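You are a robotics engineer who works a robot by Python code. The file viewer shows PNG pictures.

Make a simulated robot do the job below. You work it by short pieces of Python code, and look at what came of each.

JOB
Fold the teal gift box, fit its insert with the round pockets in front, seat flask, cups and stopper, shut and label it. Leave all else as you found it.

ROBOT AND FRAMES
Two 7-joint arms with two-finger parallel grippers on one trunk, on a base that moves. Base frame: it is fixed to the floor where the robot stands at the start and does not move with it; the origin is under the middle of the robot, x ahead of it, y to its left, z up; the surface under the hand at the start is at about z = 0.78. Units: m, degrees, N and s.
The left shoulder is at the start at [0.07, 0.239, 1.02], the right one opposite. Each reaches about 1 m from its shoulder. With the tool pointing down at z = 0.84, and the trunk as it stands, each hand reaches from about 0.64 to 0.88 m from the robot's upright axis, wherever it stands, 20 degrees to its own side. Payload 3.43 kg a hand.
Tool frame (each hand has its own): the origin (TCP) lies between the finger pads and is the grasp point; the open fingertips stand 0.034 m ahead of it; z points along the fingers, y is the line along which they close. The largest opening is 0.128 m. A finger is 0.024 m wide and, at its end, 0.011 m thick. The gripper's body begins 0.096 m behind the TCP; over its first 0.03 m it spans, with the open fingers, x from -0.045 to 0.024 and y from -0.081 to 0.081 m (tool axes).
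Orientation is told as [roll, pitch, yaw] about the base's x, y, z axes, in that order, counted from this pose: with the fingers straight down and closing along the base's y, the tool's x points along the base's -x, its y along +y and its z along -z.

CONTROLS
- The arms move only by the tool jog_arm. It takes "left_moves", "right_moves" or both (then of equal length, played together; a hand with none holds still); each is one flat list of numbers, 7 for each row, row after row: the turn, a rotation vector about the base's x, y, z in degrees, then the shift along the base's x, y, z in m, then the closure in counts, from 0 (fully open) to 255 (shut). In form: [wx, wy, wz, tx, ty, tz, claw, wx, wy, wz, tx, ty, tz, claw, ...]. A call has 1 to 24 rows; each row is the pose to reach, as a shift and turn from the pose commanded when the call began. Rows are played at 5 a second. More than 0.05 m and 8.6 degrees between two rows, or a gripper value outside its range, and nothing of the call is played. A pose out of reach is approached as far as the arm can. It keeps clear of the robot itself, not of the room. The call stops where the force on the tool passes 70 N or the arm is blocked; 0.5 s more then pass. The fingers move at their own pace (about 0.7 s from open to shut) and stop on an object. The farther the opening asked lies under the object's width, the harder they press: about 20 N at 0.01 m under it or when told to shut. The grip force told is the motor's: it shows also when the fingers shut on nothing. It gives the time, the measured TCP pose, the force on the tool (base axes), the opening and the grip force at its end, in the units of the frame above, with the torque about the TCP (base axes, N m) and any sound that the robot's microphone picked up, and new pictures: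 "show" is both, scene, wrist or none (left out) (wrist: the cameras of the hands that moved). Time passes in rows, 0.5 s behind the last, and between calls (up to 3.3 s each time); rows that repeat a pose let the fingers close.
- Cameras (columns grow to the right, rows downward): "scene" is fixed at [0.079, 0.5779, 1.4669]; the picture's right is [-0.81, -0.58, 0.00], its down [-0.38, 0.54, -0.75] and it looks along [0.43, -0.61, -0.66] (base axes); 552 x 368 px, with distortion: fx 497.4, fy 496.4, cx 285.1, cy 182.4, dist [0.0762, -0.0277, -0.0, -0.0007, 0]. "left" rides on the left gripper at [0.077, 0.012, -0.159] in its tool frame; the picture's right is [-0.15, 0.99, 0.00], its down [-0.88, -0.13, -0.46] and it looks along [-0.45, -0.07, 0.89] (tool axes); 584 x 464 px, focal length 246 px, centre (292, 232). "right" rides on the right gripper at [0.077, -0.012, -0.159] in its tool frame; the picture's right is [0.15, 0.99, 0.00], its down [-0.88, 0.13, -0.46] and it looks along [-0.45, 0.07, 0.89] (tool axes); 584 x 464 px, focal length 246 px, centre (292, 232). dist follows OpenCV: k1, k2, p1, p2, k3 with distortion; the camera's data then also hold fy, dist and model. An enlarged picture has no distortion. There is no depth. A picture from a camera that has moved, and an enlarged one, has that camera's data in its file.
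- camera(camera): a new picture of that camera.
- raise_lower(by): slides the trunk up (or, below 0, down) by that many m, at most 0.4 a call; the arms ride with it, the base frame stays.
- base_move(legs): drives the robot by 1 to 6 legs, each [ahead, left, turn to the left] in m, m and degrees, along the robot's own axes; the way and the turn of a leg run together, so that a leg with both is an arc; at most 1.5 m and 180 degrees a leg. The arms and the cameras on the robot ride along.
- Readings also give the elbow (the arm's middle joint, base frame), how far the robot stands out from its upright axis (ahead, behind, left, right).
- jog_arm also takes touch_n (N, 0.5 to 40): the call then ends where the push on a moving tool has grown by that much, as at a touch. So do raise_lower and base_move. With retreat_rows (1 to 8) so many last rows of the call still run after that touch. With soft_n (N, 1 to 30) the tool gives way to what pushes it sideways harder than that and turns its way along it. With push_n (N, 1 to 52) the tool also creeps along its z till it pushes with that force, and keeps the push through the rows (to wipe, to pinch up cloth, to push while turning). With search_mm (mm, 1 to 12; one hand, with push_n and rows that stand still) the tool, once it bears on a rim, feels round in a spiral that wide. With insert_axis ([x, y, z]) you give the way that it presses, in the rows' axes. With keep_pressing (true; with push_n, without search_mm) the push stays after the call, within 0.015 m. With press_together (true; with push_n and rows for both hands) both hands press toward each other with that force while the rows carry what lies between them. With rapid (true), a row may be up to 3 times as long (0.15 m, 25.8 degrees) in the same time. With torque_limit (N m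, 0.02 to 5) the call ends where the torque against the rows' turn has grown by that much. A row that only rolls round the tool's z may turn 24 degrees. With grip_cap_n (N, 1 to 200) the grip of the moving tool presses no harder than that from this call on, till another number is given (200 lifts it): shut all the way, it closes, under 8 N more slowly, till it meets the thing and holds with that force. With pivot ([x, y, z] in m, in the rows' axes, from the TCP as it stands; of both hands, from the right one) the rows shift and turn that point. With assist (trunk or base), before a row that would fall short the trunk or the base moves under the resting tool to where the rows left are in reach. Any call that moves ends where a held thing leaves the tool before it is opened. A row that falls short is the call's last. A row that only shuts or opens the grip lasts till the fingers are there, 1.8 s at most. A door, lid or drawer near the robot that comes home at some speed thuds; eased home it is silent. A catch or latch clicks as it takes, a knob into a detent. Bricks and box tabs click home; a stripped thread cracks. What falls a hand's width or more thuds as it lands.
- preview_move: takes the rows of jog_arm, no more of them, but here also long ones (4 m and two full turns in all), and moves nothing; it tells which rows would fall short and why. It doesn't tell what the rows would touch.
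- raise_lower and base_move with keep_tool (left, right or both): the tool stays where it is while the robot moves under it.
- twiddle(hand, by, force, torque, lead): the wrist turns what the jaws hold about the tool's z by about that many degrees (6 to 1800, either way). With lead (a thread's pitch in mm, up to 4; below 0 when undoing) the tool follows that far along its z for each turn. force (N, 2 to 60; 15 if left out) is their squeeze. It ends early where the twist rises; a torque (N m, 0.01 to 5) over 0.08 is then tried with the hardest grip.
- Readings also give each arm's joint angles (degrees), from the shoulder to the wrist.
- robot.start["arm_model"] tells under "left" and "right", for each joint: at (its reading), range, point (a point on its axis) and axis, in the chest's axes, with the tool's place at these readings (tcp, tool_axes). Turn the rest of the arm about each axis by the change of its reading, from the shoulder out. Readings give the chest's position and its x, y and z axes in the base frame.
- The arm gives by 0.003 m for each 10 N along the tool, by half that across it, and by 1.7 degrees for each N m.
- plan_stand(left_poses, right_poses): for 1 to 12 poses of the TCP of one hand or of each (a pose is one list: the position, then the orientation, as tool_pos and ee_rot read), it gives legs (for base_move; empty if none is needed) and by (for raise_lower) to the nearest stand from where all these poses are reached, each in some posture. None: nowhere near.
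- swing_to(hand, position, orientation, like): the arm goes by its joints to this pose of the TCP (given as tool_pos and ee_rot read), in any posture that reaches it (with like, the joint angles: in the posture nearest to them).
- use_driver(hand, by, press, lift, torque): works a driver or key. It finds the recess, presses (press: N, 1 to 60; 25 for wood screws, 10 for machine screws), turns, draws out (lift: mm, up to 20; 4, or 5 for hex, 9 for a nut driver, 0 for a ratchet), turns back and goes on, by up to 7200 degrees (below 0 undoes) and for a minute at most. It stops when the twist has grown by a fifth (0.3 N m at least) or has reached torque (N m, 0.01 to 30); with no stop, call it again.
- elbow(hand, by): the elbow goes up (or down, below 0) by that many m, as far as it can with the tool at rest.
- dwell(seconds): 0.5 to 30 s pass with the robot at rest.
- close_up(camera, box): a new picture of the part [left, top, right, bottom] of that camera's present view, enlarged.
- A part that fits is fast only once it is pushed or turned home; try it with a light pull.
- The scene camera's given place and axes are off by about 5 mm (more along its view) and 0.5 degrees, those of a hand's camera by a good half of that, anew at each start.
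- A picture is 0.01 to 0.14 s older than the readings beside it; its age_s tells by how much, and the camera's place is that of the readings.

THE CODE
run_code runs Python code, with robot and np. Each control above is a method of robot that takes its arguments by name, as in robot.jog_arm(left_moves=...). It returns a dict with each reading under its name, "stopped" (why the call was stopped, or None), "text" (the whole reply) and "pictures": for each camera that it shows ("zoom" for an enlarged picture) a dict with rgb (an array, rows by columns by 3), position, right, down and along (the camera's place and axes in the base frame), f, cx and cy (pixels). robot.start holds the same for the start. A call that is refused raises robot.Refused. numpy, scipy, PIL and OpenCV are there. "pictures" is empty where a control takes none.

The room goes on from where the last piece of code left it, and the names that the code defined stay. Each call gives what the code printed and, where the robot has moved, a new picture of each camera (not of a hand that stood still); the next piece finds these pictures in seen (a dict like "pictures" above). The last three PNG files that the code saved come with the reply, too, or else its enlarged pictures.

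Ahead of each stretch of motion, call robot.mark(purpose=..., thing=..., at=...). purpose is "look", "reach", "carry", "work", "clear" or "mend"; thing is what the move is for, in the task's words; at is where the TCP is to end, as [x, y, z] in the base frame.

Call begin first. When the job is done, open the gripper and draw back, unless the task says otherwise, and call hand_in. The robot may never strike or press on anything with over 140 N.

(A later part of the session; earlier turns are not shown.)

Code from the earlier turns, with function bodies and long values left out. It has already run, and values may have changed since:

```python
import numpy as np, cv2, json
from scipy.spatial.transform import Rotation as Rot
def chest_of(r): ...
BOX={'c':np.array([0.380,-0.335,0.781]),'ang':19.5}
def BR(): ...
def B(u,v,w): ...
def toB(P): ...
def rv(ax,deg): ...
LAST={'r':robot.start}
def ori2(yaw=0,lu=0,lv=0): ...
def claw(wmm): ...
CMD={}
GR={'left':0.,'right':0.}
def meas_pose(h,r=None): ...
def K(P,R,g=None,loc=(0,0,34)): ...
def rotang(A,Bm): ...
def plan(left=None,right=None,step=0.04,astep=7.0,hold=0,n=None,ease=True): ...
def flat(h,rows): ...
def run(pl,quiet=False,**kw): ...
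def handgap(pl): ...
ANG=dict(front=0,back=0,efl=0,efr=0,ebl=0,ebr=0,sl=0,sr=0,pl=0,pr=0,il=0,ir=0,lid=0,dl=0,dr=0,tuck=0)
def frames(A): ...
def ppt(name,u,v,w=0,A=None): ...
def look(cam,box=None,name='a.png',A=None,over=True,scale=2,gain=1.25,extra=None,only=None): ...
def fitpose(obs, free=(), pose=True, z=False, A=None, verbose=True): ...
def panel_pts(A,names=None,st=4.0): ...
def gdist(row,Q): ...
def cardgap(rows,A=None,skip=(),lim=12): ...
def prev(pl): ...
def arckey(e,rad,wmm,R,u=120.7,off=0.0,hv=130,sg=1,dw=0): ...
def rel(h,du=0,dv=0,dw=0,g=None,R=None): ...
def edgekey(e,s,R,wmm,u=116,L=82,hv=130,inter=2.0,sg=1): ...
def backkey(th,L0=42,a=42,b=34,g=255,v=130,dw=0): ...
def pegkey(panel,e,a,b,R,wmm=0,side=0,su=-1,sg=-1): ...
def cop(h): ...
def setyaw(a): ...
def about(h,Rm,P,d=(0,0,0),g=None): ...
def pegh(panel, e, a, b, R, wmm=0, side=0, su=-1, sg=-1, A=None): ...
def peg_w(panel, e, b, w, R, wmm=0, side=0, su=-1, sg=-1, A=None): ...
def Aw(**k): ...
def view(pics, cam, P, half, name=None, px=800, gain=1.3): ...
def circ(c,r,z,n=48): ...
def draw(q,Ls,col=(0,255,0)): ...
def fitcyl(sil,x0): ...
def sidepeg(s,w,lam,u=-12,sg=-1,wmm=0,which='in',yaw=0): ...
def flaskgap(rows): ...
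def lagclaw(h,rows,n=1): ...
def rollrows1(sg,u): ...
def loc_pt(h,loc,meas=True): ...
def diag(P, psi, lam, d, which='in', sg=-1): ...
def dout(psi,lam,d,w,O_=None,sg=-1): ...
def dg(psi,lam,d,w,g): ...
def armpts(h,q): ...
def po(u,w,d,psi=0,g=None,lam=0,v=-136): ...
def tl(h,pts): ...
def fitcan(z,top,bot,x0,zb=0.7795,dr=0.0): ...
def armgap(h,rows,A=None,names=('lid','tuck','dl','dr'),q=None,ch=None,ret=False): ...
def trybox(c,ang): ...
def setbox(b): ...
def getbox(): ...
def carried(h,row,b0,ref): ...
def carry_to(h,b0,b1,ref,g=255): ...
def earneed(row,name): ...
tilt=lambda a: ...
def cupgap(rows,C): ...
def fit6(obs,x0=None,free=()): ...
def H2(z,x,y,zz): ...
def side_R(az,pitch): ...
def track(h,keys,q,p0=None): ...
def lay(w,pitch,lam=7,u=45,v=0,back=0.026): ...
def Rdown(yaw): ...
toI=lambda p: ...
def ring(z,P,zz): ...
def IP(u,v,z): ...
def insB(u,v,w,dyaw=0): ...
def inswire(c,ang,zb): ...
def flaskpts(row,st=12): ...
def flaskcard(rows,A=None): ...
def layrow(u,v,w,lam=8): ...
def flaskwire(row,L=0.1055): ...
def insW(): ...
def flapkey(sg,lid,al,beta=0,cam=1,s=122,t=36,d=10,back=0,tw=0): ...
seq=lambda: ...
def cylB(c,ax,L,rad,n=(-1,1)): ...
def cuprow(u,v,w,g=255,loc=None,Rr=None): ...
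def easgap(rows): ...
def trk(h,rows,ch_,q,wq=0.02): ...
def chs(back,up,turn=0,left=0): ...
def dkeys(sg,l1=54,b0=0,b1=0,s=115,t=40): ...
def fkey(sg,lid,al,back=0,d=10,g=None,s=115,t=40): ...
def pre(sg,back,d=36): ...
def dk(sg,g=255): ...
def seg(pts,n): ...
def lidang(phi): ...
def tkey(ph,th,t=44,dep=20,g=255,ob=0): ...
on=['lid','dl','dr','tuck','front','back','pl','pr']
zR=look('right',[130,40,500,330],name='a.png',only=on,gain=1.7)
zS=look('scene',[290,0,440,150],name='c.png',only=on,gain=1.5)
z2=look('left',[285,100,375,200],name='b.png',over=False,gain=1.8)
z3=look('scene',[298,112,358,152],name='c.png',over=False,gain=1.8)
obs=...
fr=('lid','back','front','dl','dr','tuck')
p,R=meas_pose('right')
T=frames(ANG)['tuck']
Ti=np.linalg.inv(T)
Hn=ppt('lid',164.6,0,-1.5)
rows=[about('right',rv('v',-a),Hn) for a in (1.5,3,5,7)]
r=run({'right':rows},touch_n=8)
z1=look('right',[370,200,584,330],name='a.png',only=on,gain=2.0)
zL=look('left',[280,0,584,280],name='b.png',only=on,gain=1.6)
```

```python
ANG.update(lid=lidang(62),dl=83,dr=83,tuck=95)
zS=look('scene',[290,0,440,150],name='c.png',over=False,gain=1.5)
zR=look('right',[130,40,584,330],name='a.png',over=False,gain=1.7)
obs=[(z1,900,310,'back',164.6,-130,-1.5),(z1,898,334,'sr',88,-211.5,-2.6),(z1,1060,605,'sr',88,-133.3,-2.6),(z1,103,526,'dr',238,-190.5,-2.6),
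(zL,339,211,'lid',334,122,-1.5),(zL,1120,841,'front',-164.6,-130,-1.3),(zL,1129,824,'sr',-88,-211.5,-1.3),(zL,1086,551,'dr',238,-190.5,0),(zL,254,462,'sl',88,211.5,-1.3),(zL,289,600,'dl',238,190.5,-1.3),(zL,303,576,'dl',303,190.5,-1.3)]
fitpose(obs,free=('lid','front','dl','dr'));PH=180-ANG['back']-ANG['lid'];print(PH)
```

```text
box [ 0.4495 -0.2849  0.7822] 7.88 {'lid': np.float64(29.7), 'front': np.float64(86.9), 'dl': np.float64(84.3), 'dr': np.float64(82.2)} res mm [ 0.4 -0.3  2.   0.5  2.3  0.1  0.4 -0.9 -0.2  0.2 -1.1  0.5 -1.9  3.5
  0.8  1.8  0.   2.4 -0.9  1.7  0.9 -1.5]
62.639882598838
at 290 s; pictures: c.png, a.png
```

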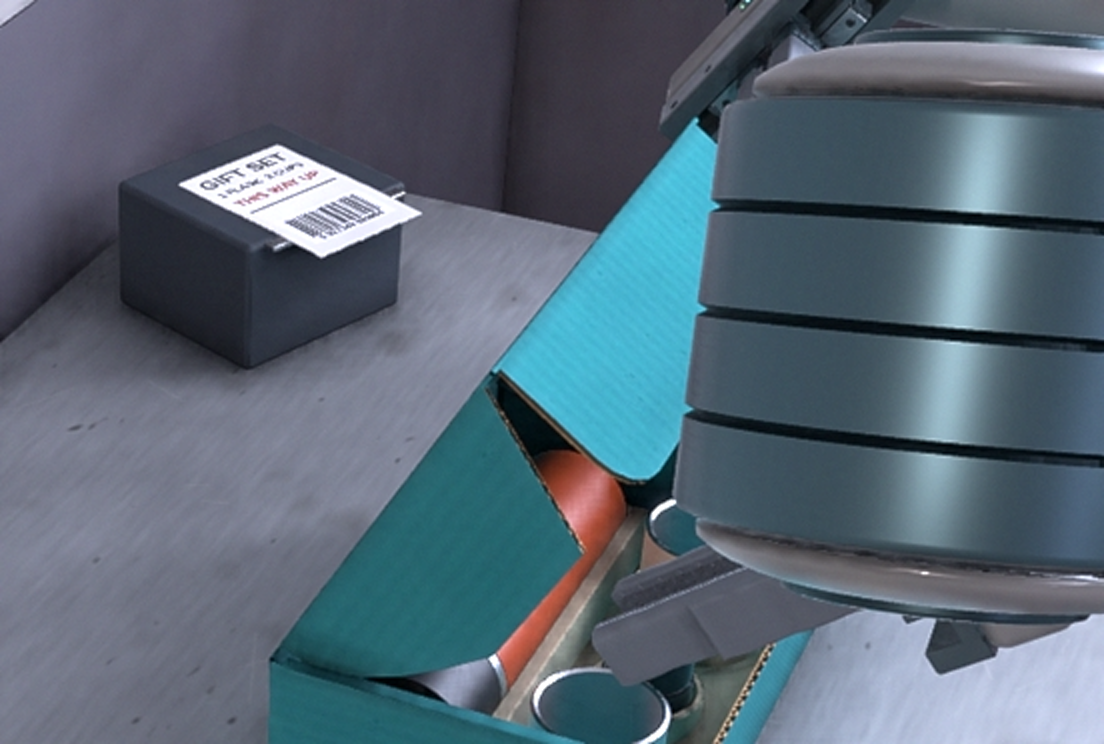

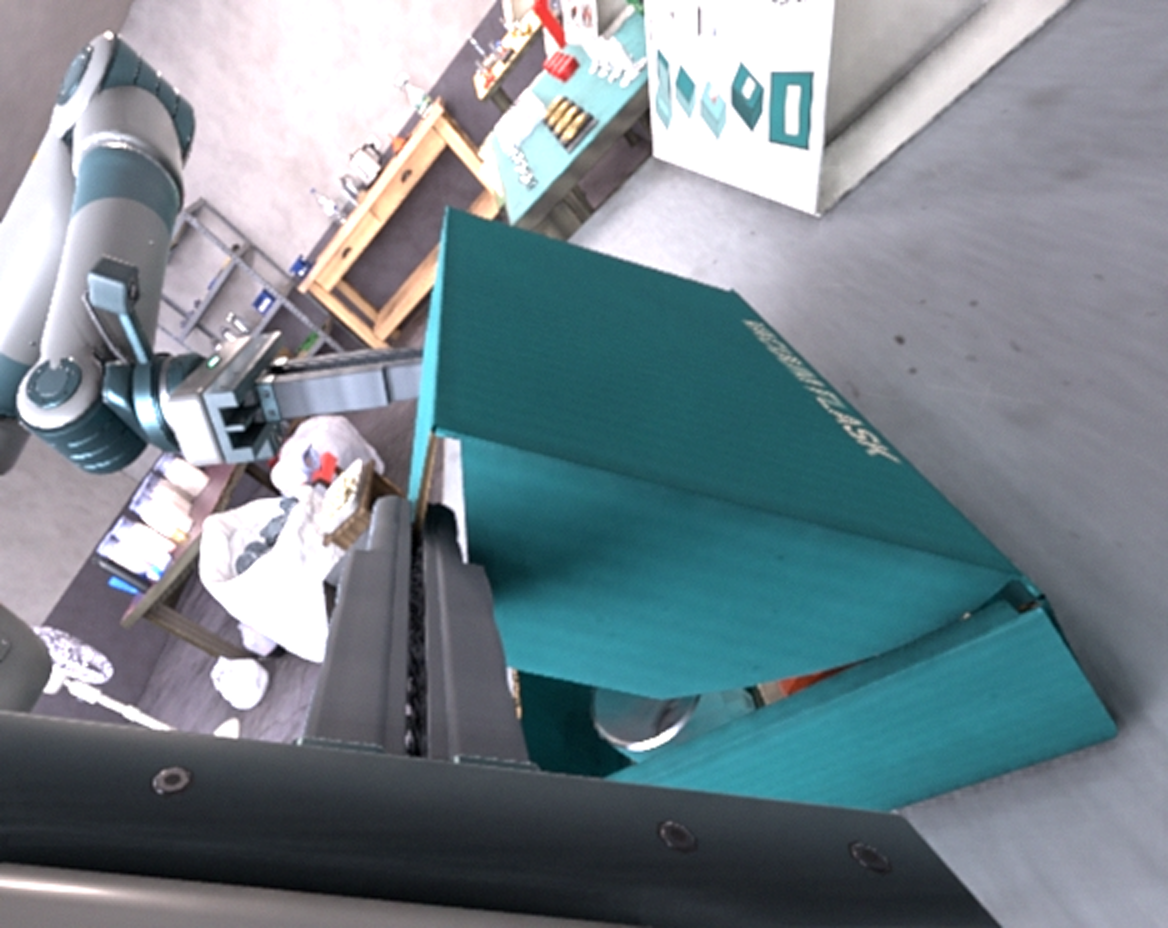

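```python
def tipcorn(a,side): return np.array([(x,side*y,z) for x in (-12,12) for y in (a,a+11) for z in (34,14)],float)
def lkey(ph,al,gB=0,gA=0,W=56,sB=90):
    A=Aw(lid=lidang(ph),dl=al);T=frames(A);R=ori2(65,8-(62-ph),10);Rb=BR().T@R
    Bp=tipcorn(W/2,-1)@Rb.T;Ap=tipcorn(W/2,1)@Rb.T
    n=-T['lid'][:3,2];es=T['lid'][:3,0];m=-T['dl'][:3,2]
    b=Bp[np.argmin(Bp@n)];a=Ap[np.argmin(Ap@m)]
    L0=(T['lid']@np.array([164.6+sB,0,-2.6,1]))[:3];F0=(T['dl']@np.array([280,160,-2.6,1]))[:3]
    p=np.linalg.solve(np.array([n,es,m]),[(L0-b)@n+gB,(L0-b)@es,(F0-a)@m+gA])
    lkey.info=((np.linalg.inv(T['dl'])@np.r_[p+a,1])[:2]-[164.6,122],(p+b)[1])
    return (B(*p),R,claw(W))
zp=np.array([0.1,0.98,-0.17]);zp/=np.linalg.norm(zp);xp=np.array([1.,0,0]);xp-=zp*(xp@zp);xp/=np.linalg.norm(xp);RP=BR()@np.c_[xp,np.cross(zp,xp),zp]
def rkey(ph,al,gap=0,W=0,s=116,t=38):
    T=frames(Aw(lid=lidang(ph),dr=al))['dr'];m=-T[:3,2];Rb=BR().T@RP
    Q=np.vstack([tipcorn(W/2,1),tipcorn(W/2,-1)])@Rb.T;c=Rb[:,2]*34
    F0=(T@np.array([164.6+s,-122-t,-2.6,1]))[:3]
    return (B(*(F0-c+m*(gap+c@m-(Q@m).min()))),RP,claw(W))
for ph in (70,62,50,36):
    k=lkey(ph,93);print(ph,lkey.info,toB(k[0]).round());cardgap([k,rkey(ph,93)],A=Aw(lid=lidang(ph),dl=93,dr=93,tuck=52))
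ch0=chest_of(LAST['r'])
Lpre=lkey(70,79,gB=8,gA=10)
Rl=CMD['left'][1];fr_=lambda Ra,Rb,f:Rot.from_rotvec(Rot.from_matrix(Rb@Ra.T).as_rotvec()*f).as_matrix()@Ra
kl=[K(B(-25,195,185),fr_(Rl,Lpre[1],0.45),claw(36)),(Lpre[0]+BR()@np.array([0,0.03,0.012]),fr_(Rl,Lpre[1],0.85),claw(56)),Lpre]
rl=plan(left=kl,astep=8)['left'];print(len(rl),rotang(Rl,Lpre[1]))
cardgap(rl,A=Aw(lid=lidang(70),dl=79,dr=79,tuck=52),lim=14);print('now');cardgap(rl,lim=14)
print([(x[0].round().astype(int).tolist(),round(x[1])) for x in trk('left',rl[3::4]+[lkey(ph,93) for ph in (62,50,36)],ch0,LAST['r']['left_joint angles'])])
print(armgap('left',rl));print(easgap(rl[::3]))
```

```text
70 (array([116.50721412,  42.37633725]), np.float64(97.57361287524137)) [ 48. 126. 196.]
  row 0 {'lid': 1, 'dl': 0}
  row 1 {'dr': 0}
62 (array([116.50721412,  42.37633725]), np.float64(97.5736128752414)) [ 32. 126. 189.]
  row 0 {'lid': 1, 'dl': 0}
  row 1 {'dr': 0}
50 (array([116.50721412,  42.37633725]), np.float64(97.57361287524137)) [ 10. 126. 174.]
  row 0 {'lid': 1, 'dl': 0}
  row 1 {'dr': 0}
36 (array([116.50721412,  42.37633725]), np.float64(97.57361287524135)) [-11. 126. 152.]
  row 0 {'lid': 1, 'dl': 0}
  row 1 {'dr': 0}
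17 126.05008929536689
  row 15 {'lid': 11, 'dl': 11}
  row 16 {'lid': 8, 'dl': 9}
now
[([107, 43, -123, 131, -144, 57, 88], 0), ([106, 49, -115, 114, -98, 43, 16], 0), ([97, 37, -101, 84, -69, 66, -39], 0), ([94, 19, -100, 54, -64, 90, -74], 0), ([95, 22, -101, 69, -70, 81, -67], 0), ([95, 28, -102, 88, -84, 70, -55], 0), ([93, 33, -103, 104, -106, 64, -38], 0)]
[(216, 9, 0), (218, 9, 0), (221, 11, 0), (225, 13, 0), (230, 16, 0), (235, 20, 0), (242, 24, 0), (238, 27, 0), (226, 32, 0), (216, 36, 0), (209, 39, 0), (204, 42, 0), (202, 43, 0), (201, 37, 0), (192, 31, 0), (182, 27, 0), (176, 25, 0)]
[295, 277, 261, 229, 185, 178]
at 290 s; pictures: none, as the robot has not moved
```

```python
Hn=ppt('lid',164.6,0,-1.5);Ht=ppt('lid',334,0,-1.5);sv=CMD['right']
def unroll(a,b,g):
    CMD['right']=sv;k=about('right',rv('v',a),Ht);CMD['right']=k[:2];k=about('right',rv('v',b),Hn,g=g);CMD['right']=sv;return k
rr=[unroll(a,b,255) for a,b in ((5,1.5),(11,2.8),(17,3.8),(24,4.5),(31,5))]
g=claw(24);k=unroll(36,5.5,g);rr+=[k,(k[0],k[1],g),(k[0]-k[1][:,2]*0.016,k[1],g),(k[0]-k[1][:,2]*0.04,k[1],g)]
Rpre=rkey(70,79,gap=9)
CMD['right']=rr[-1][:2];GR['right']=g
r2=plan(right=[(Rpre[0]-BR()[:,1]*0.012+[0,0,0.03],fr_(k[1],RP,0.7),g),Rpre],n=8)['right'];CMD['right']=sv;GR['right']=255
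rr+=r2;print(len(rr),len(rl))
cardgap(rr[7:],A=Aw(lid=lidang(70),dl=79,dr=79,tuck=52),lim=12)
print(max(rotang(a[1],b[1]) for a,b in zip([sv]+rr[:-1],rr)),handgap({'left':rl,'right':rr}))
t=robot.preview_move(left_moves=flat('left',rl),right_moves=flat('right',rr))['text'];print(t[-300:])
assert 'every row' in t
robot.mark(purpose='mend',thing="the lid's side flaps, caught on the walls",at=rl[-1][0].tolist())
r=run({'left':rl,'right':rr})
ANG.update(lid=lidang(70),dl=79,dr=79,tuck=52)
zS=look('scene',[270,0,450,195],name='c.png',only=on,gain=1.5)
zR=look('right',name='a.png',only=on,gain=1.5)
zL=look('left',name='b.png',only=on,gain=1.5)
```

```text
17 17
  row 0 {'tuck': -1}
  row 3 {'dr': 11}
  row 9 {'dr': 9}
7.700000000000003 [216, 226, 237, 249, 254, 257, 263, 280, 299, 298, 300, 304, 308, 308, 288, 269, 260]
every row is in reach
t 294.9 stopped: None
  left tcp [0.4831, -0.1286, 0.9869] rot [10.8, 14.1, 76.9] tipB [ 45.9 144.9 172.3] F_B [ 2.2 17.9 12.4] w 0.0628 g 11.4 q [97, 15, -110, 51, -57, 88, -79]
  right tcp [0.4833, -0.4616, 0.981] rot [-81.4, 3.3, -176.5] tipB [  12.1 -146.2  193.7] F_B [-17.4  -9.4  34.1] w 0.0001 g 15.6 q [49, 38, -41, 68, -46, 74, 4]
  > left joints allow a turn about the tool's z of: [90.0, -260.0]
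  > right joints allow a turn about the tool's z of: [210.0, -180.0]
  > stops so far: 1, the hardest at 77 N
at 296 s; pictures: scene, right, left, c.png, a.png, b.png
```

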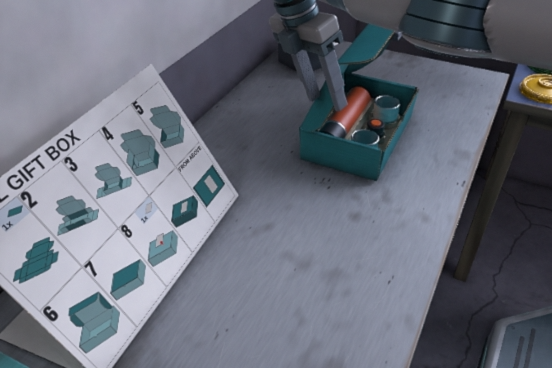

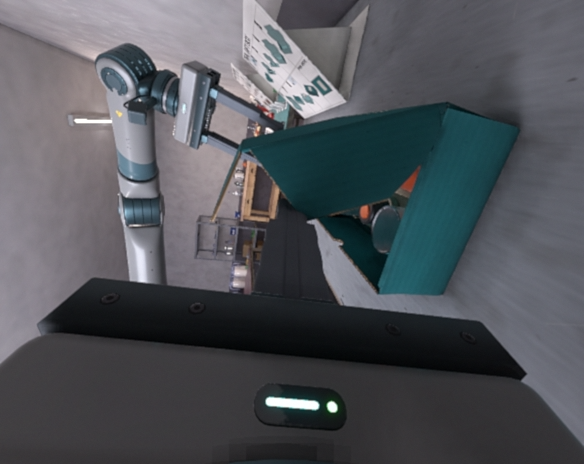

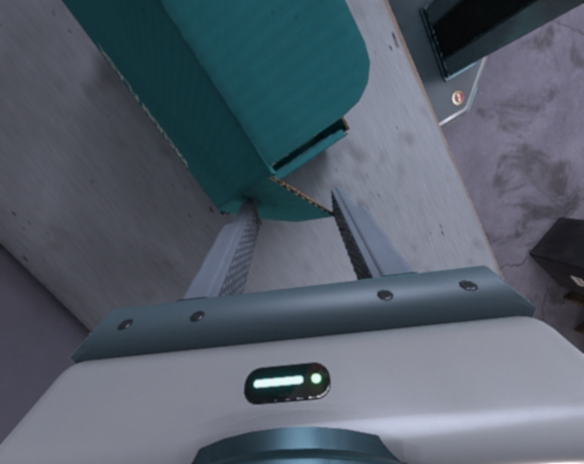

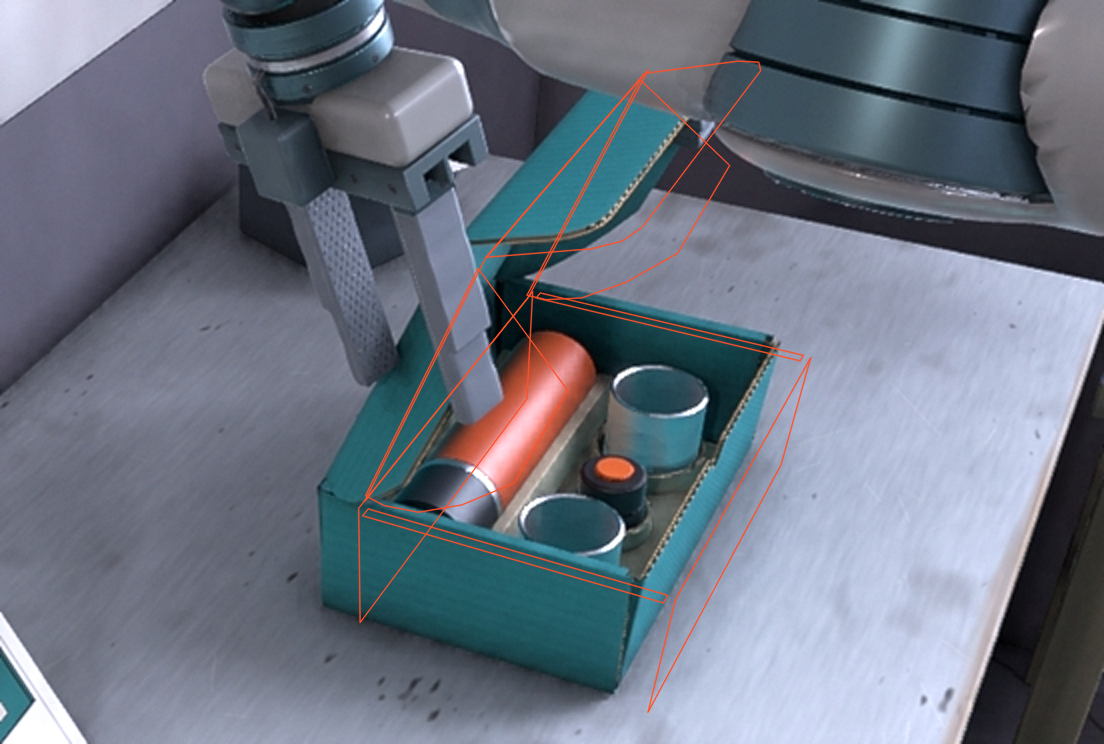

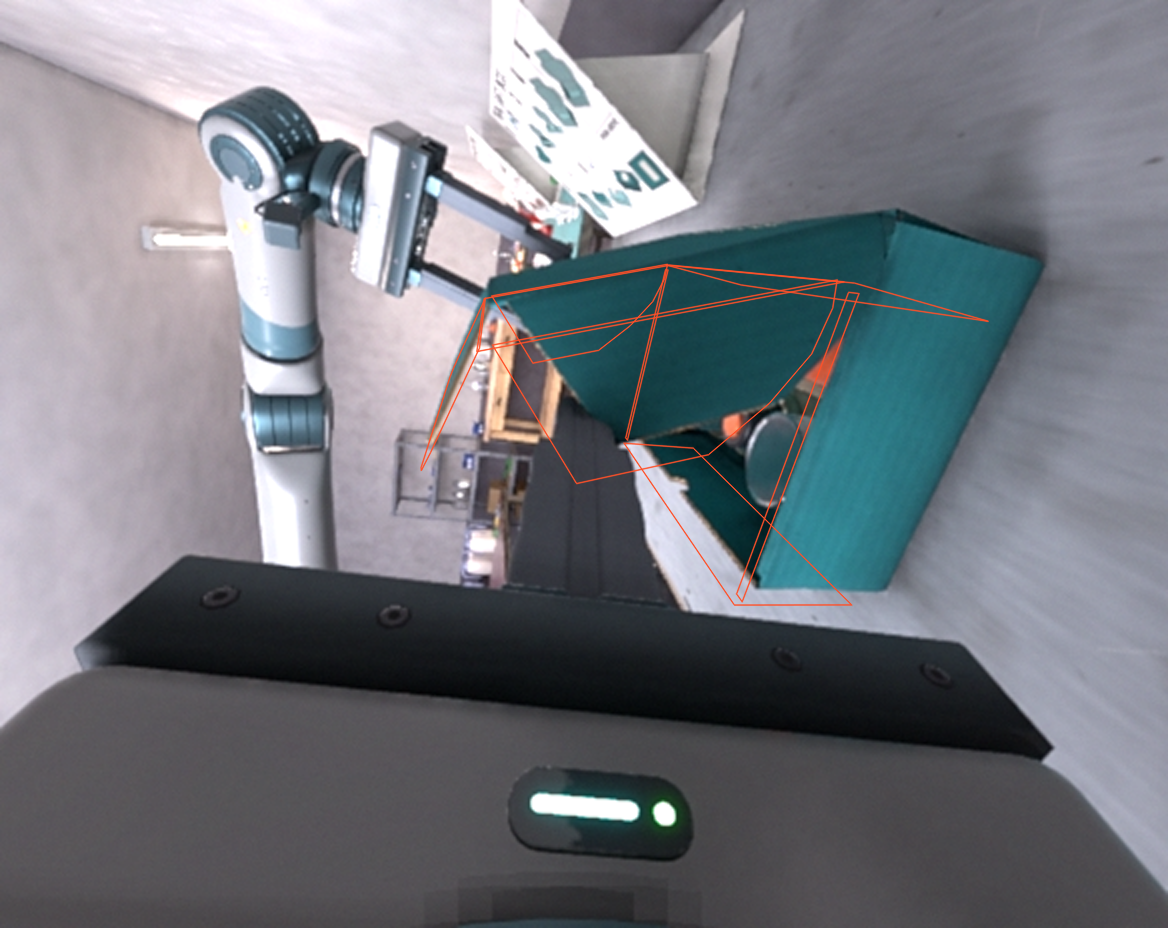

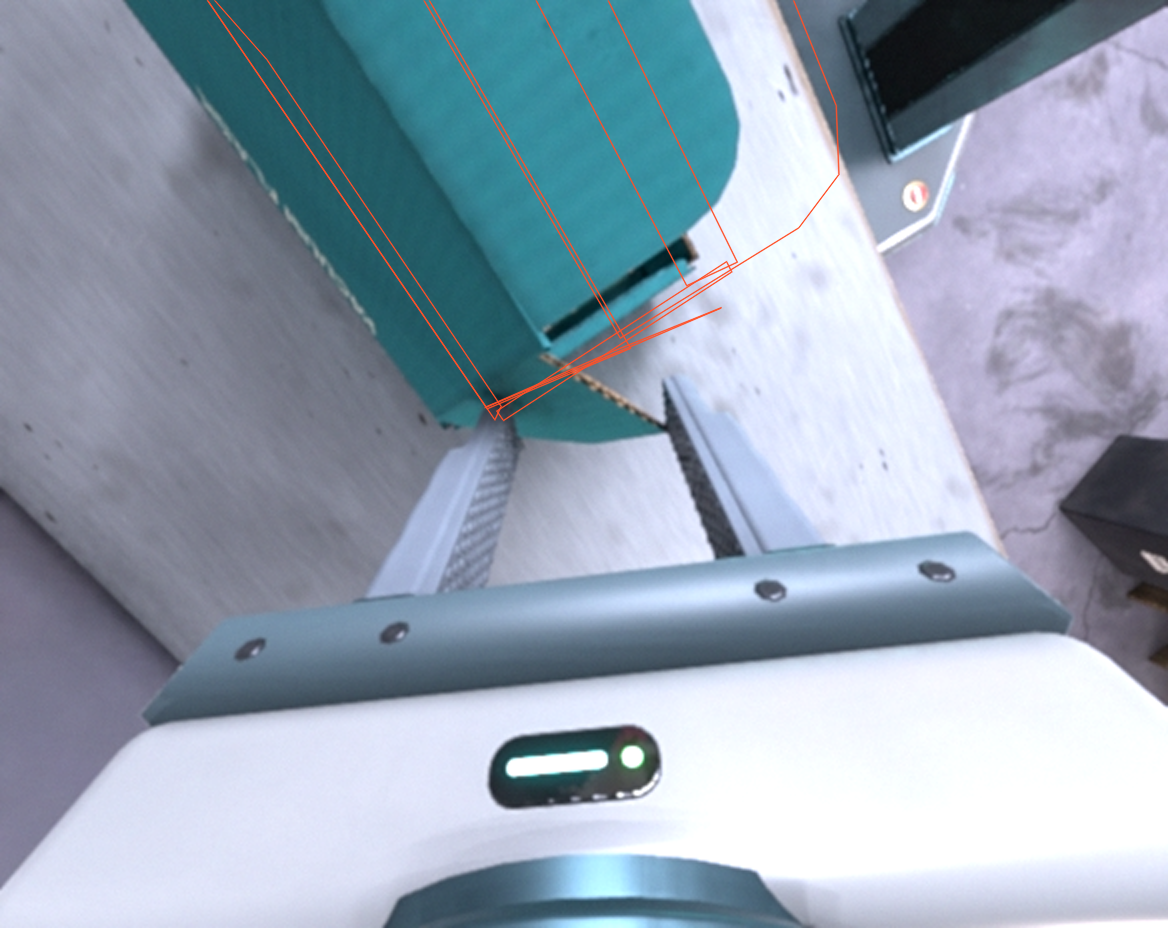

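```python
pL,RL=meas_pose('left');pR,RR_=meas_pose('right');b=lambda *a:BR()@np.array(a)/1000
RLc=CMD['left'][1];RRc=CMD['right'][1]
pl={'left':[(pL+b(0,3,3),RLc,claw(66)),(pL+b(1,16,12),RLc,claw(66)),(pL+b(2,34,20),RLc,claw(66))],
    'right':[(pR+b(-2,-2,4),RRc,255),(pR+b(-7,-16,12),RRc,255),(pR+b(-8,-42,14),RRc,255)]}
robot.mark(purpose='mend',thing='back off the side flaps',at=pl['right'][-1][0].tolist())
r=run(pl)
zS=look('scene',[270,0,450,195],name='c.png',over=False,gain=1.5)
zR=look('right',[150,40,584,330],name='a.png',over=False,gain=1.7)
zL=look('left',[60,0,440,280],name='b.png',over=False,gain=1.5)
```

```text
t 298.2 stopped: None
  left tcp [0.4784, -0.0985, 1.0069] rot [11.1, 15.1, 75.8] tipB [ 44.9 175.1 192.5] F_B [-0.1  0.5 -1.2] w 0.0668 g 0.0 q [99, 20, -109, 54, -56, 90, -80]
  right tcp [0.4818, -0.5053, 0.9946] rot [-80.1, 2.0, -176.8] tipB [   4.7 -189.4  206.6] F_B [-1.   0.2  0.3] w 0.0001 g 15.9 q [50, 43, -40, 70, -45, 77, 7]
  > left joints allow a turn about the tool's z of: [90.0, -260.0]
  > right joints allow a turn about the tool's z of: [210.0, -190.0]
  > stops so far: 1, the hardest at 77 N
at 298 s; pictures: scene, right, left, c.png, a.png, b.png
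```

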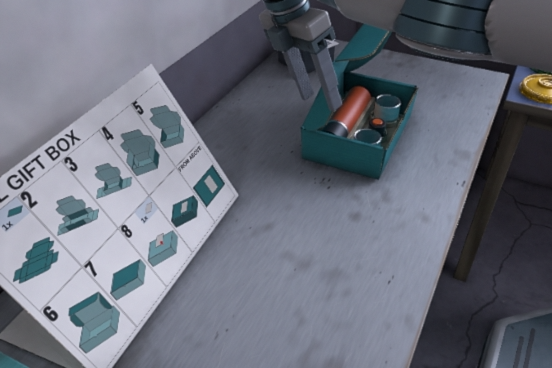

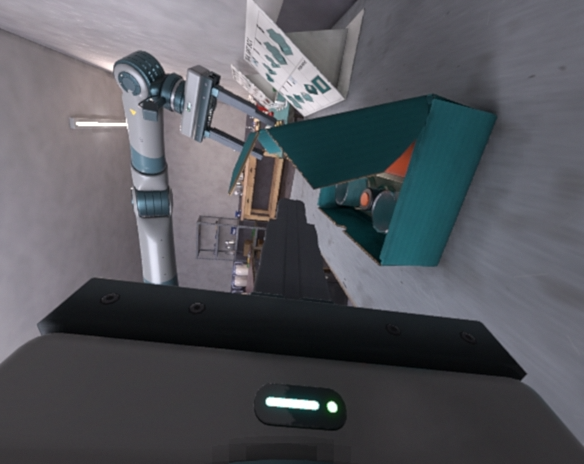

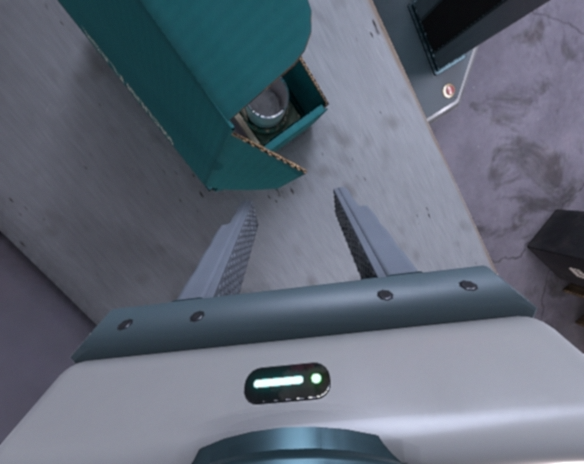

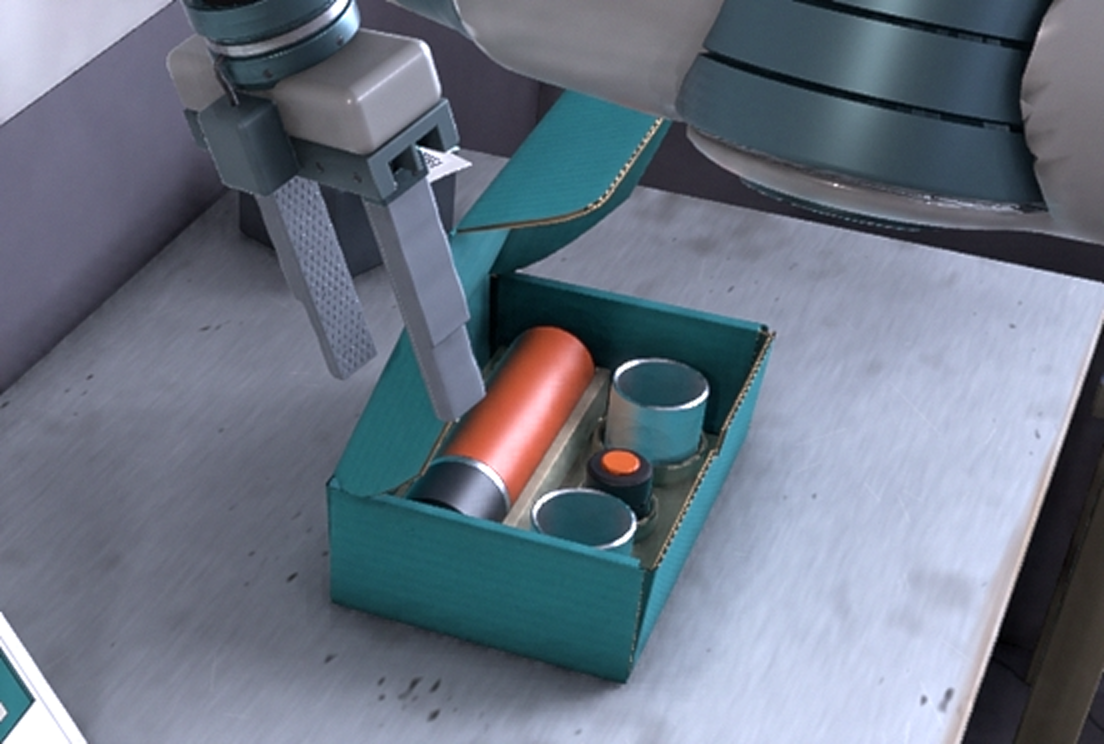

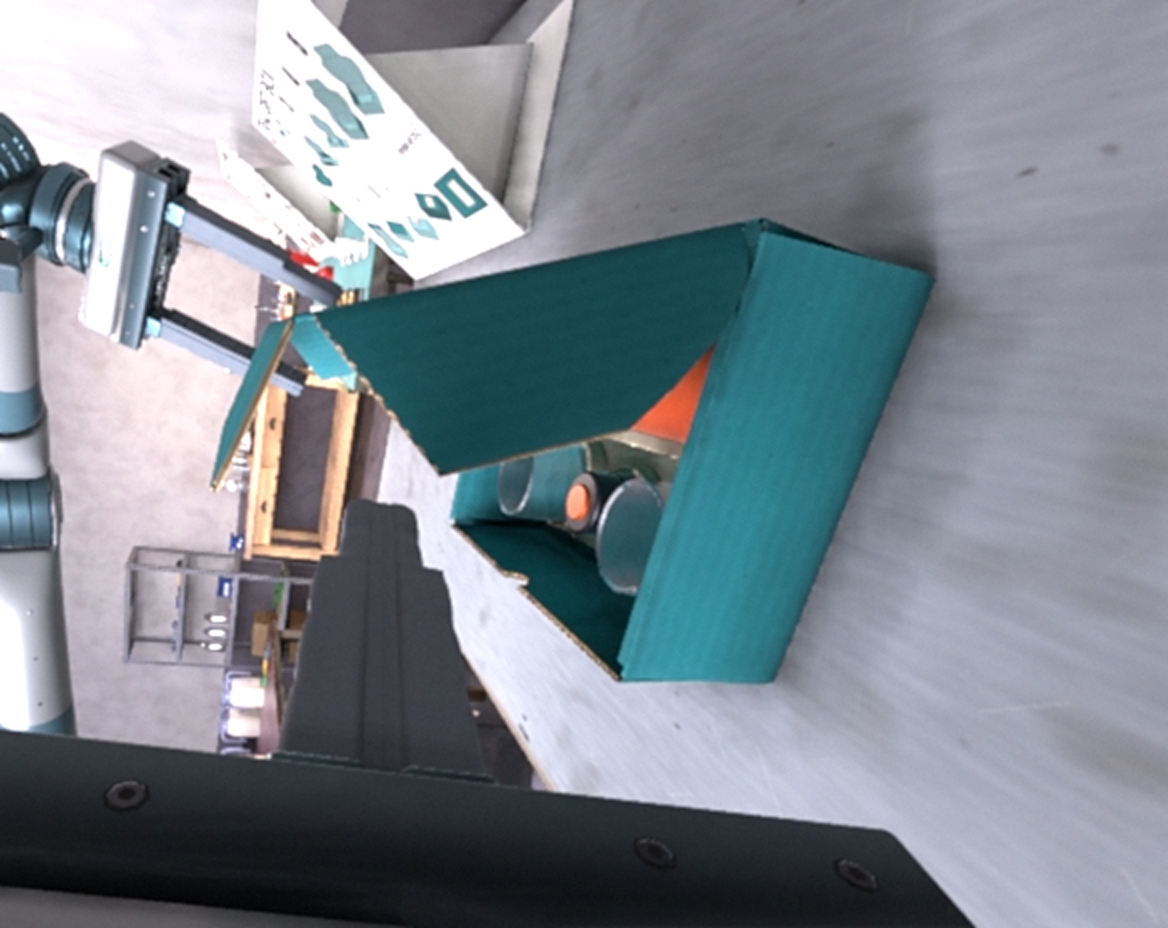

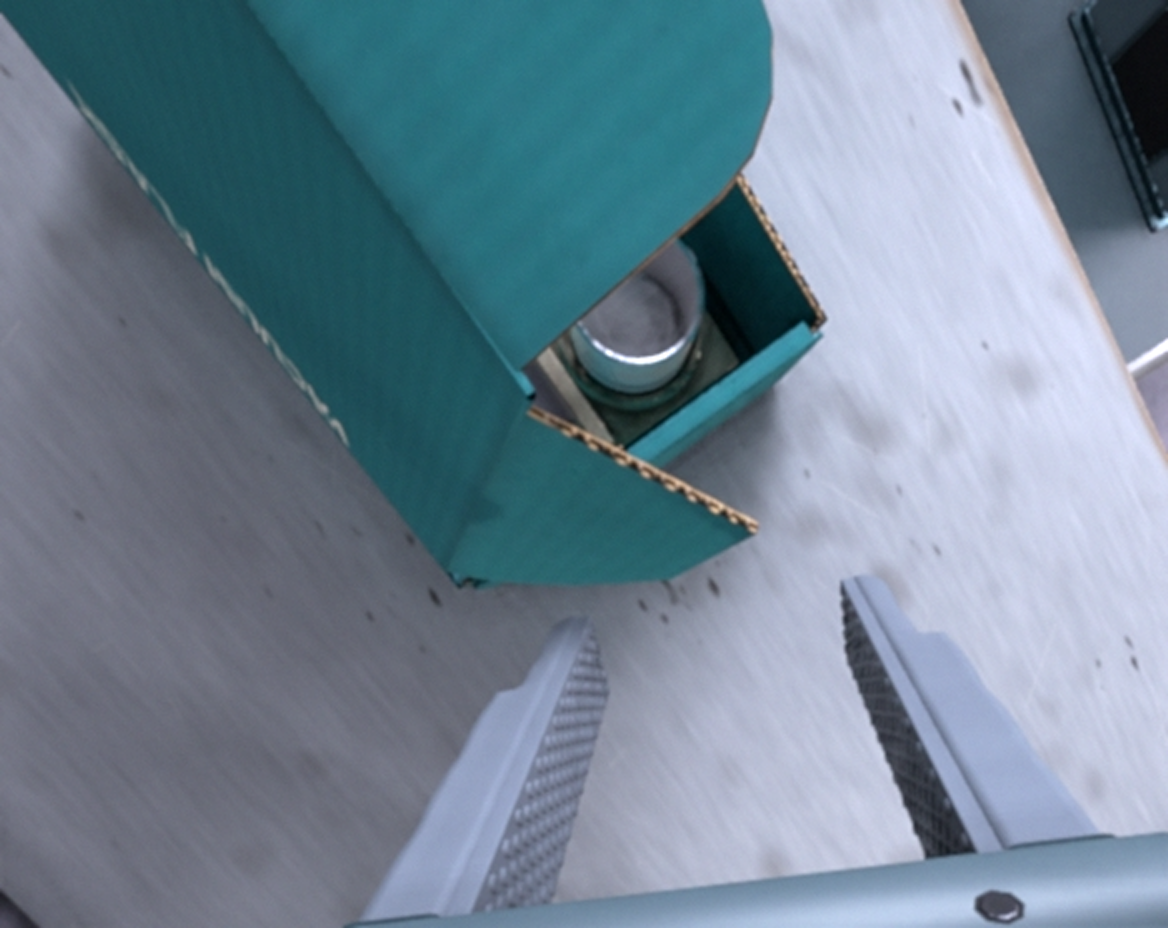

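```python
BOX['c']=BOX['c']+b(22,-3,0);ANG.update(dl=50,dr=50,tuck=50)
obs=[(zS,330,480,'back',164.6,130,-1.5),(zS,331,600,'sl',88,133.3,-2.6),(zS,625,684,'sl',-88,133.3,-2.6),(zS,641,567,'sl',-88,211.5,-2.6),(zS,654,567,'front',-164.6,130,-1.3),(zS,773,333,'front',-164.6,-130,-1.3),(zS,452,235,'lid',334,122,-1.5),(zS,418,478,'dl',238,190.5,-1.3),
(zR,763,220,'back',164.6,-130,-1.5),(zR,934,277,'sr',88,-133.3,-2.6),(zR,775,682,'sr',-88,-133.3,-2.6),(zR,622,680,'sr',-88,-211.5,-2.6),(zR,440,473,'dr',303,-190.5,-1.3),(zR,630,428,'dr',238,-190.5,-1.3),(zR,295,317,'lid',334,-122,-1.5),(zR,455,524,'front',-164.6,130,-1.3),
(zL,528,396,'lid',334,122,-1.5),(zL,755,528,'dl',303,190.5,-1.3),(zL,668,578,'dl',238,190.5,-2.6),(zL,822,320,'front',-164.6,130,-1.3),(zL,457,579,'back',164.6,130,-1.5)]
fitpose(obs,free=('lid','back','front','dl','dr'));PH=180-ANG['back']-ANG['lid'];print(PH,ppt('lid',164.6,0,-1.5),ppt('front',-164.6,0,0))
zR=look('right',[150,40,584,330],name='a.png',only=on,gain=1.7)
zL=look('left',[60,0,440,280],name='b.png',only=on,gain=1.5)
zS=look('scene',[290,0,420,120],name='c.png',only=on,gain=1.5)
```

```text
box [ 0.4766 -0.2991  0.7822] 9.58 {'lid': np.float64(24.2), 'back': np.float64(86.0), 'front': np.float64(86.2), 'dl': np.float64(42.0), 'dr': np.float64(50.2)} res mm [-0.4  1.2 -0.5  0.1  0.7  0.4  1.7  1.8 -0.6  0.3  2.1 -0.8 -0.4 -0.9
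  1.5 -2.7  1.8  0.2  4.4 -0.8  0.3  2.1  2.4 -1.   0.5  0.6  1.3  0.6
  0.  -0.1 -2.  -2.1  0.6  0.5  0.9  0.8  0.8  0.8  1.6  1.5  1.2  3. ]
69.79958949026465 [91.81240391  0.         76.6057194 ] [-89.95998199   0.          76.72879605]
at 298 s; pictures: a.png, b.png, c.png
```

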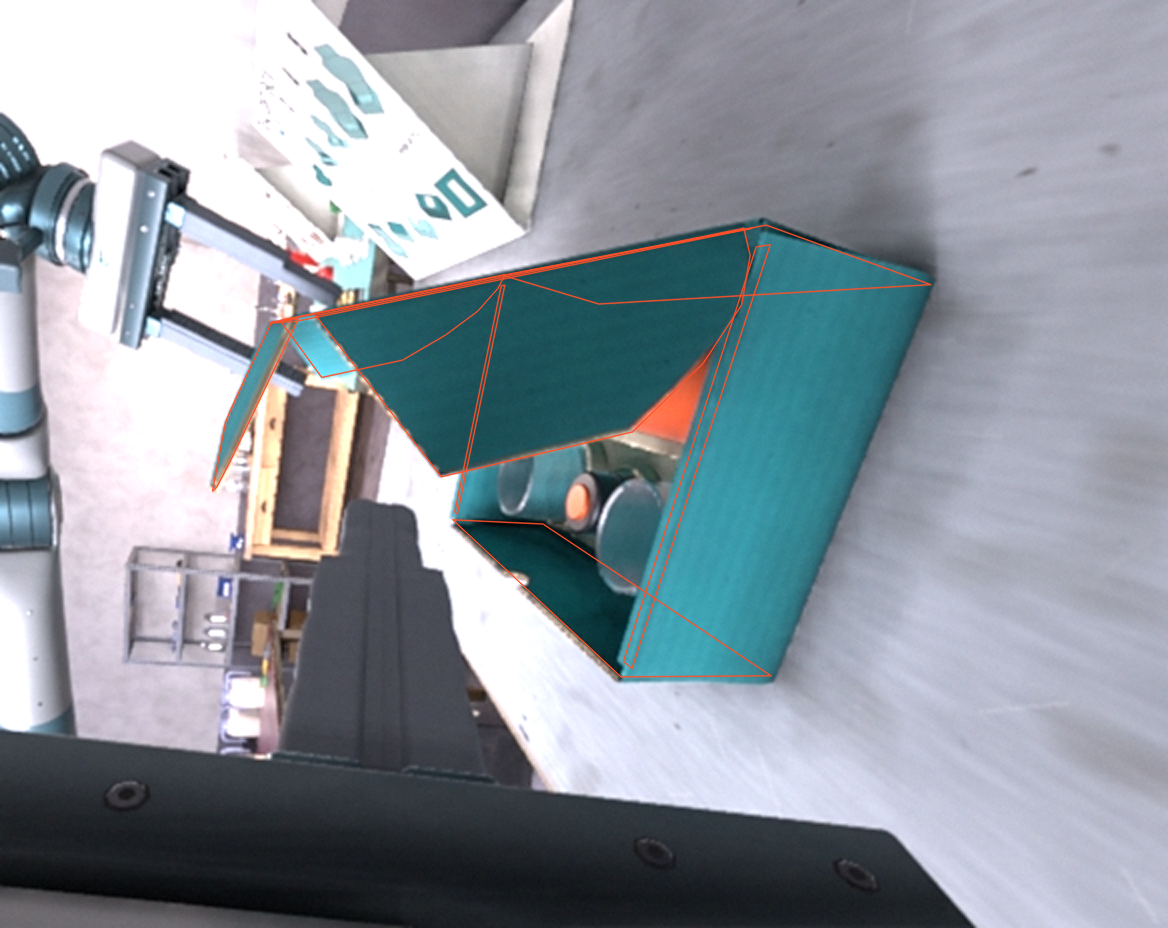

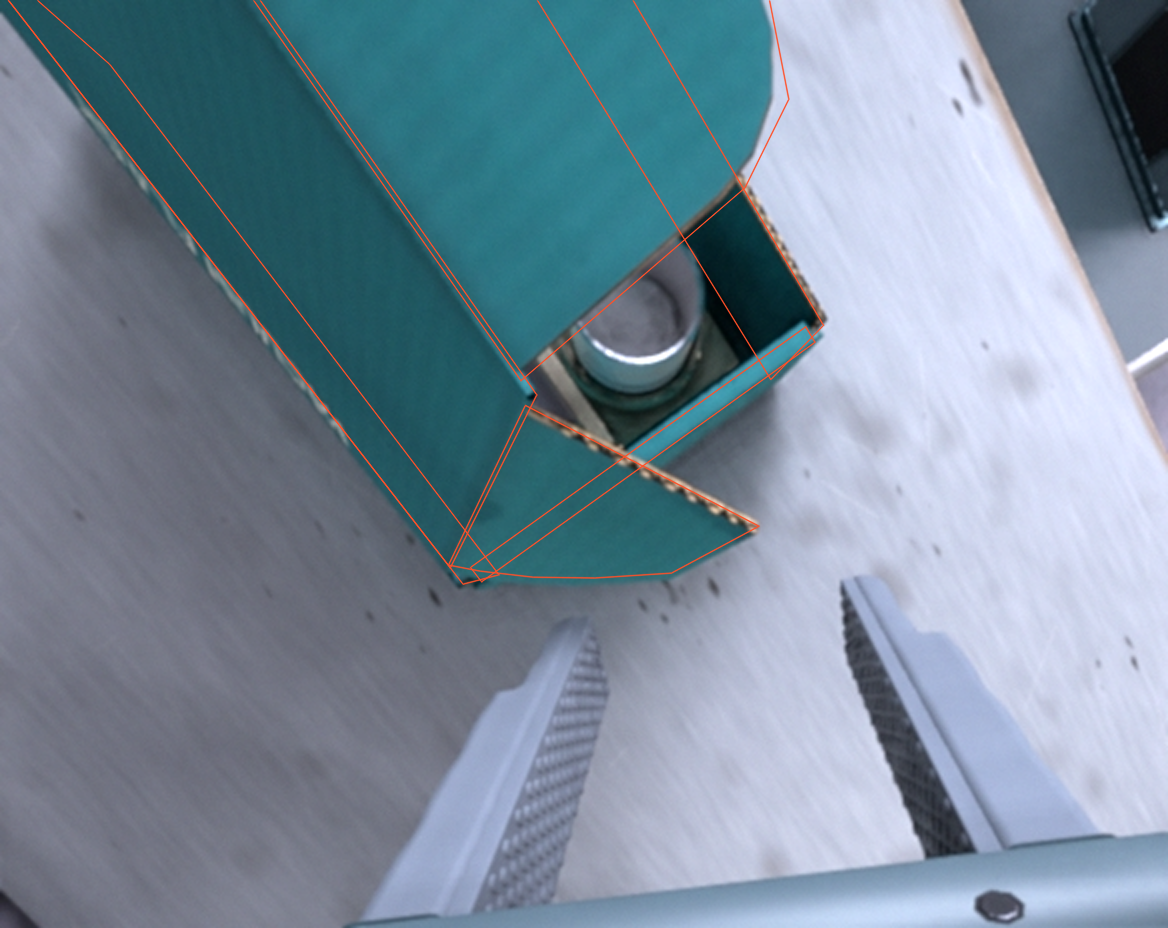

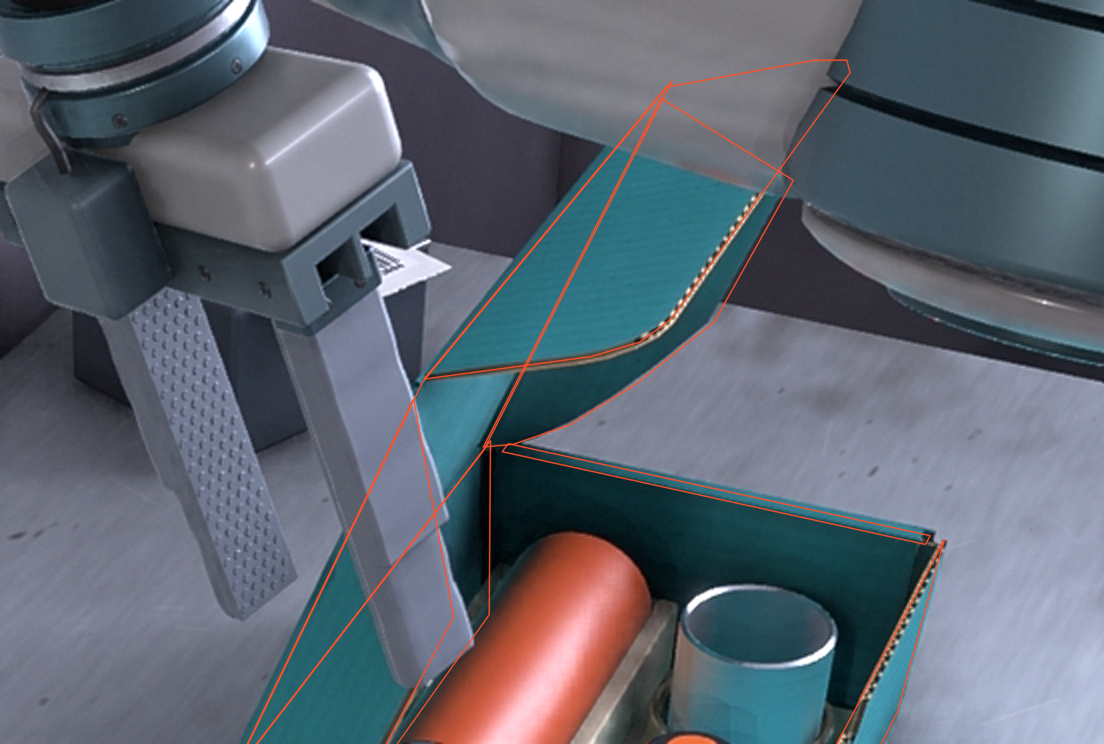

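```python
ch0=chest_of(LAST['r']);ev=BR()[:,1]
Lk=lkey(78,97,gB=1);Rk=rkey(78,97,t=42)
for d in (60,45,35,25,15):
    print(d,[{k:round(gdist(row,Q)-1.5) for k,Q in panel_pts(ANG).items() if gdist(row,Q)<25} for row in ((Lk[0]+ev*d/1000,Lk[1],Lk[2]),(Rk[0]-ev*d/1000,Rk[1],Rk[2]))])
for h,k in (('left',Lk),('right',Rk)):
    print(h,toB(CMD[h][0]).round(),toB(k[0]).round(),rotang(k[1],CMD[h][1]),[(x[0].round().astype(int).tolist(),round(x[1])) for x in trk(h,[(k[0]+ev*(0.05 if h=='left' else -0.05),k[1]),k],ch0,LAST['r'][h+'_joint angles'])])
```

```text
60 [{'dl': 15}, {'dr': 18}]
45 [{'lid': 22, 'dl': 5}, {'dr': 6}]
35 [{'lid': 15, 'dl': -1}, {'dr': -1}]
25 [{'lid': 14, 'dl': -5}, {'lid': 23, 'dr': -6}]
15 [{'lid': 13, 'dl': -7}, {'lid': 15, 'dr': -7}]
left [ 38. 201. 225.] [ 69. 123. 200.] 8.17976836423483 [([90, 0, -109, 10, -55, 106, -98], 7), ([90, -3, -108, 10, -55, 104, -94], 12)]
right [ -30. -203.  213.] [  22. -153.  187.] 4.316723022249829e-15 [([55, 35, -43, 51, -47, 83, 0], 0), ([54, 34, -43, 58, -48, 76, 4], 0)]
at 298 s; pictures: none, as the robot has not moved
```

```python
def lkey(ph,al,gB=0,gA=0,W=48,sB=92,lu=None):
    lu=np.interp(ph,[36,78],[-15,2]) if lu is None else lu
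    A=Aw(lid=lidang(ph),dl=al);T=frames(A);R=ori2(65,lu,10);Rb=BR().T@R
    Bp=tipcorn(W/2,-1)@Rb.T;Ap=tipcorn(W/2,1)@Rb.T
    n=-T['lid'][:3,2];es=T['lid'][:3,0];m=-T['dl'][:3,2]
    b_=Bp[np.argmin(Bp@n)];a=Ap[np.argmin(Ap@m)]
    L0=(T['lid']@np.array([164.6+sB,0,-2.6,1]))[:3];F0=(T['dl']@np.array([280,160,-2.6,1]))[:3]
    p=np.linalg.solve(np.array([n,es,m]),[(L0-b_)@n+gB,(L0-b_)@es,(F0-a)@m+gA])
    lkey.info=(((np.linalg.inv(T['dl'])@np.r_[p+a,1])[:2]-[164.6,122]).round(),round((p+b_)[1]))
    return (B(*p),R,claw(W))
for ph in (78,70,60,50,36):
    k=lkey(ph,97);print(ph,lkey.info,toB(k[0]).round());cardgap([k,rkey(ph,97,t=42)],A=Aw(lid=lidang(ph),dl=97,dr=97,tuck=50))
Lk=lkey(78,97,gB=1)
for d in (60,52,45,35,25,15,8):
    print(d,[{k:round(gdist(row,Q)-1.5) for k,Q in panel_pts(ANG).items() if gdist(row,Q)<25} for row in ((Lk[0]+ev*d/1000,Lk[1],Lk[2]),)])
print([(x[0].round().astype(int).tolist(),round(x[1])) for x in trk('left',[(Lk[0]+ev*0.055,Lk[1]),Lk]+[lkey(ph,97) for ph in (70,55,36)],ch0,LAST['r']['left_joint angles'])])
kl=[(Lk[0]+ev*0.058,Lk[1],Lk[2]),Lk]+[lkey(ph,97) for ph in (70,55,36)];kr=[(Rk[0]-ev*0.05,Rk[1],Rk[2]),Rk]+[rkey(ph,97,t=42) for ph in (70,55,36)]
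print(robot.preview_move(left_moves=flat('left',kl),right_moves=flat('right',kr))['text'][-400:])
```

```text
78 (array([99., 42.]), 98) [ 58. 125. 197.]
  row 0 {'lid': 0, 'dl': 1}
  row 1 {'dr': 0}
70 (array([103.,  41.]), 98) [ 44. 125. 193.]
  row 0 {'lid': 0, 'dl': 0}
  row 1 {'dr': 0}
60 (array([107.,  40.]), 98) [ 27. 125. 185.]
  row 0 {'lid': 0, 'tuck': 11, 'dl': 0}
  row 1 {'dr': 0}
50 (array([111.,  38.]), 98) [ 12. 125. 175.]
  row 0 {'lid': 0, 'tuck': 10, 'dl': 0}
  row 1 {'dr': 0}
36 (array([117.,  35.]), 99) [ -6. 125. 156.]
  row 0 {'lid': 0, 'tuck': 11, 'dl': 0}
  row 1 {'dr': 0}
60 [{'dl': 12}]
52 [{'dl': 7}]
45 [{'dl': 3}]
35 [{'lid': 17, 'dl': -2}]
25 [{'lid': 14, 'dl': -7}]
15 [{'lid': 14, 'dl': -7}]
8 [{'lid': 13, 'tuck': 18, 'dl': -7}]
[([99, 22, -110, 65, -66, 74, -74], 0), ([98, 16, -109, 61, -66, 74, -71], 0), ([99, 19, -109, 70, -70, 69, -65], 0), ([101, 23, -111, 83, -80, 62, -55], 0), ([100, 26, -113, 96, -95, 57, -41], 0)]
every row is in reach
at 298 s; pictures: scene
```

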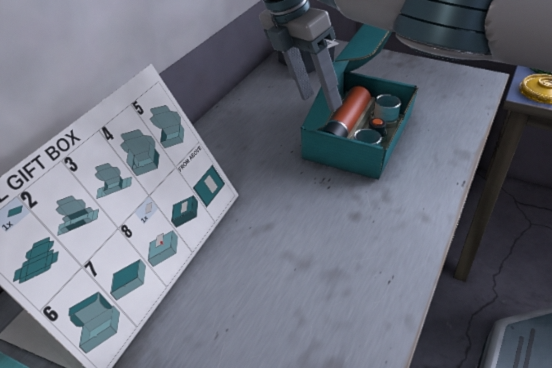

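```python
L0=(Lk[0]+ev*0.054,Lk[1],Lk[2]);R0_=(Rk[0]-ev*0.047,Rk[1],Rk[2])
rl=plan(left=[(B(60,197,218),fr_(CMD['left'][1],Lk[1],0.7),claw(52)),L0],n=5)['left']
rr=plan(right=[(B(10,-216,205),Rk[1],255),R0_],n=5)['right']
cardgap(rl,lim=16);print('r');cardgap(rr,lim=16)
assert min(gdist(row,Q) for row in rl+rr for Q in panel_pts(ANG).values())>7
robot.mark(purpose='reach',thing="the lid's side flaps",at=L0[0].tolist())
r=run({'left':rl,'right':rr},touch_n=6)
zR=look('right',[150,40,584,330],name='a.png',only=on,gain=1.7)
zL=look('left',[130,40,440,280],name='b.png',only=on,gain=1.5)
```

```text
row 3 {'dl': 14}
  row 4 {'dl': 8}
r
  row 0 {'dr': 10}
  row 1 {'dr': 12}
  row 3 {'dr': 10}
  row 4 {'dr': 8}
t 302.7 stopped: None
  left tcp [0.5048, -0.1166, 0.9801] rot [-2.2, 9.7, 74.4] tipB [ 57.  169.6 164.4] F_B [-0.5  0.6 -0.7] w 0.0472 g 0.1 q [100, 22, -112, 66, -65, 72, -73]
  right tcp [0.5325, -0.4945, 0.9676] rot [-80.1, 2.0, -176.8] tipB [  26.6 -168.7  179.6] F_B [ 0.8 -0.1 -0.5] w 0.0001 g 15.7 q [56, 35, -42, 51, -47, 83, 0]
  > left joints allow a turn about the tool's z of: [100.0, -260.0]
  > right joints allow a turn about the tool's z of: [190.0, -180.0]
  > stops so far: 1, the hardest at 77 N
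at 303 s; pictures: scene, right, left, a.png, b.png
```

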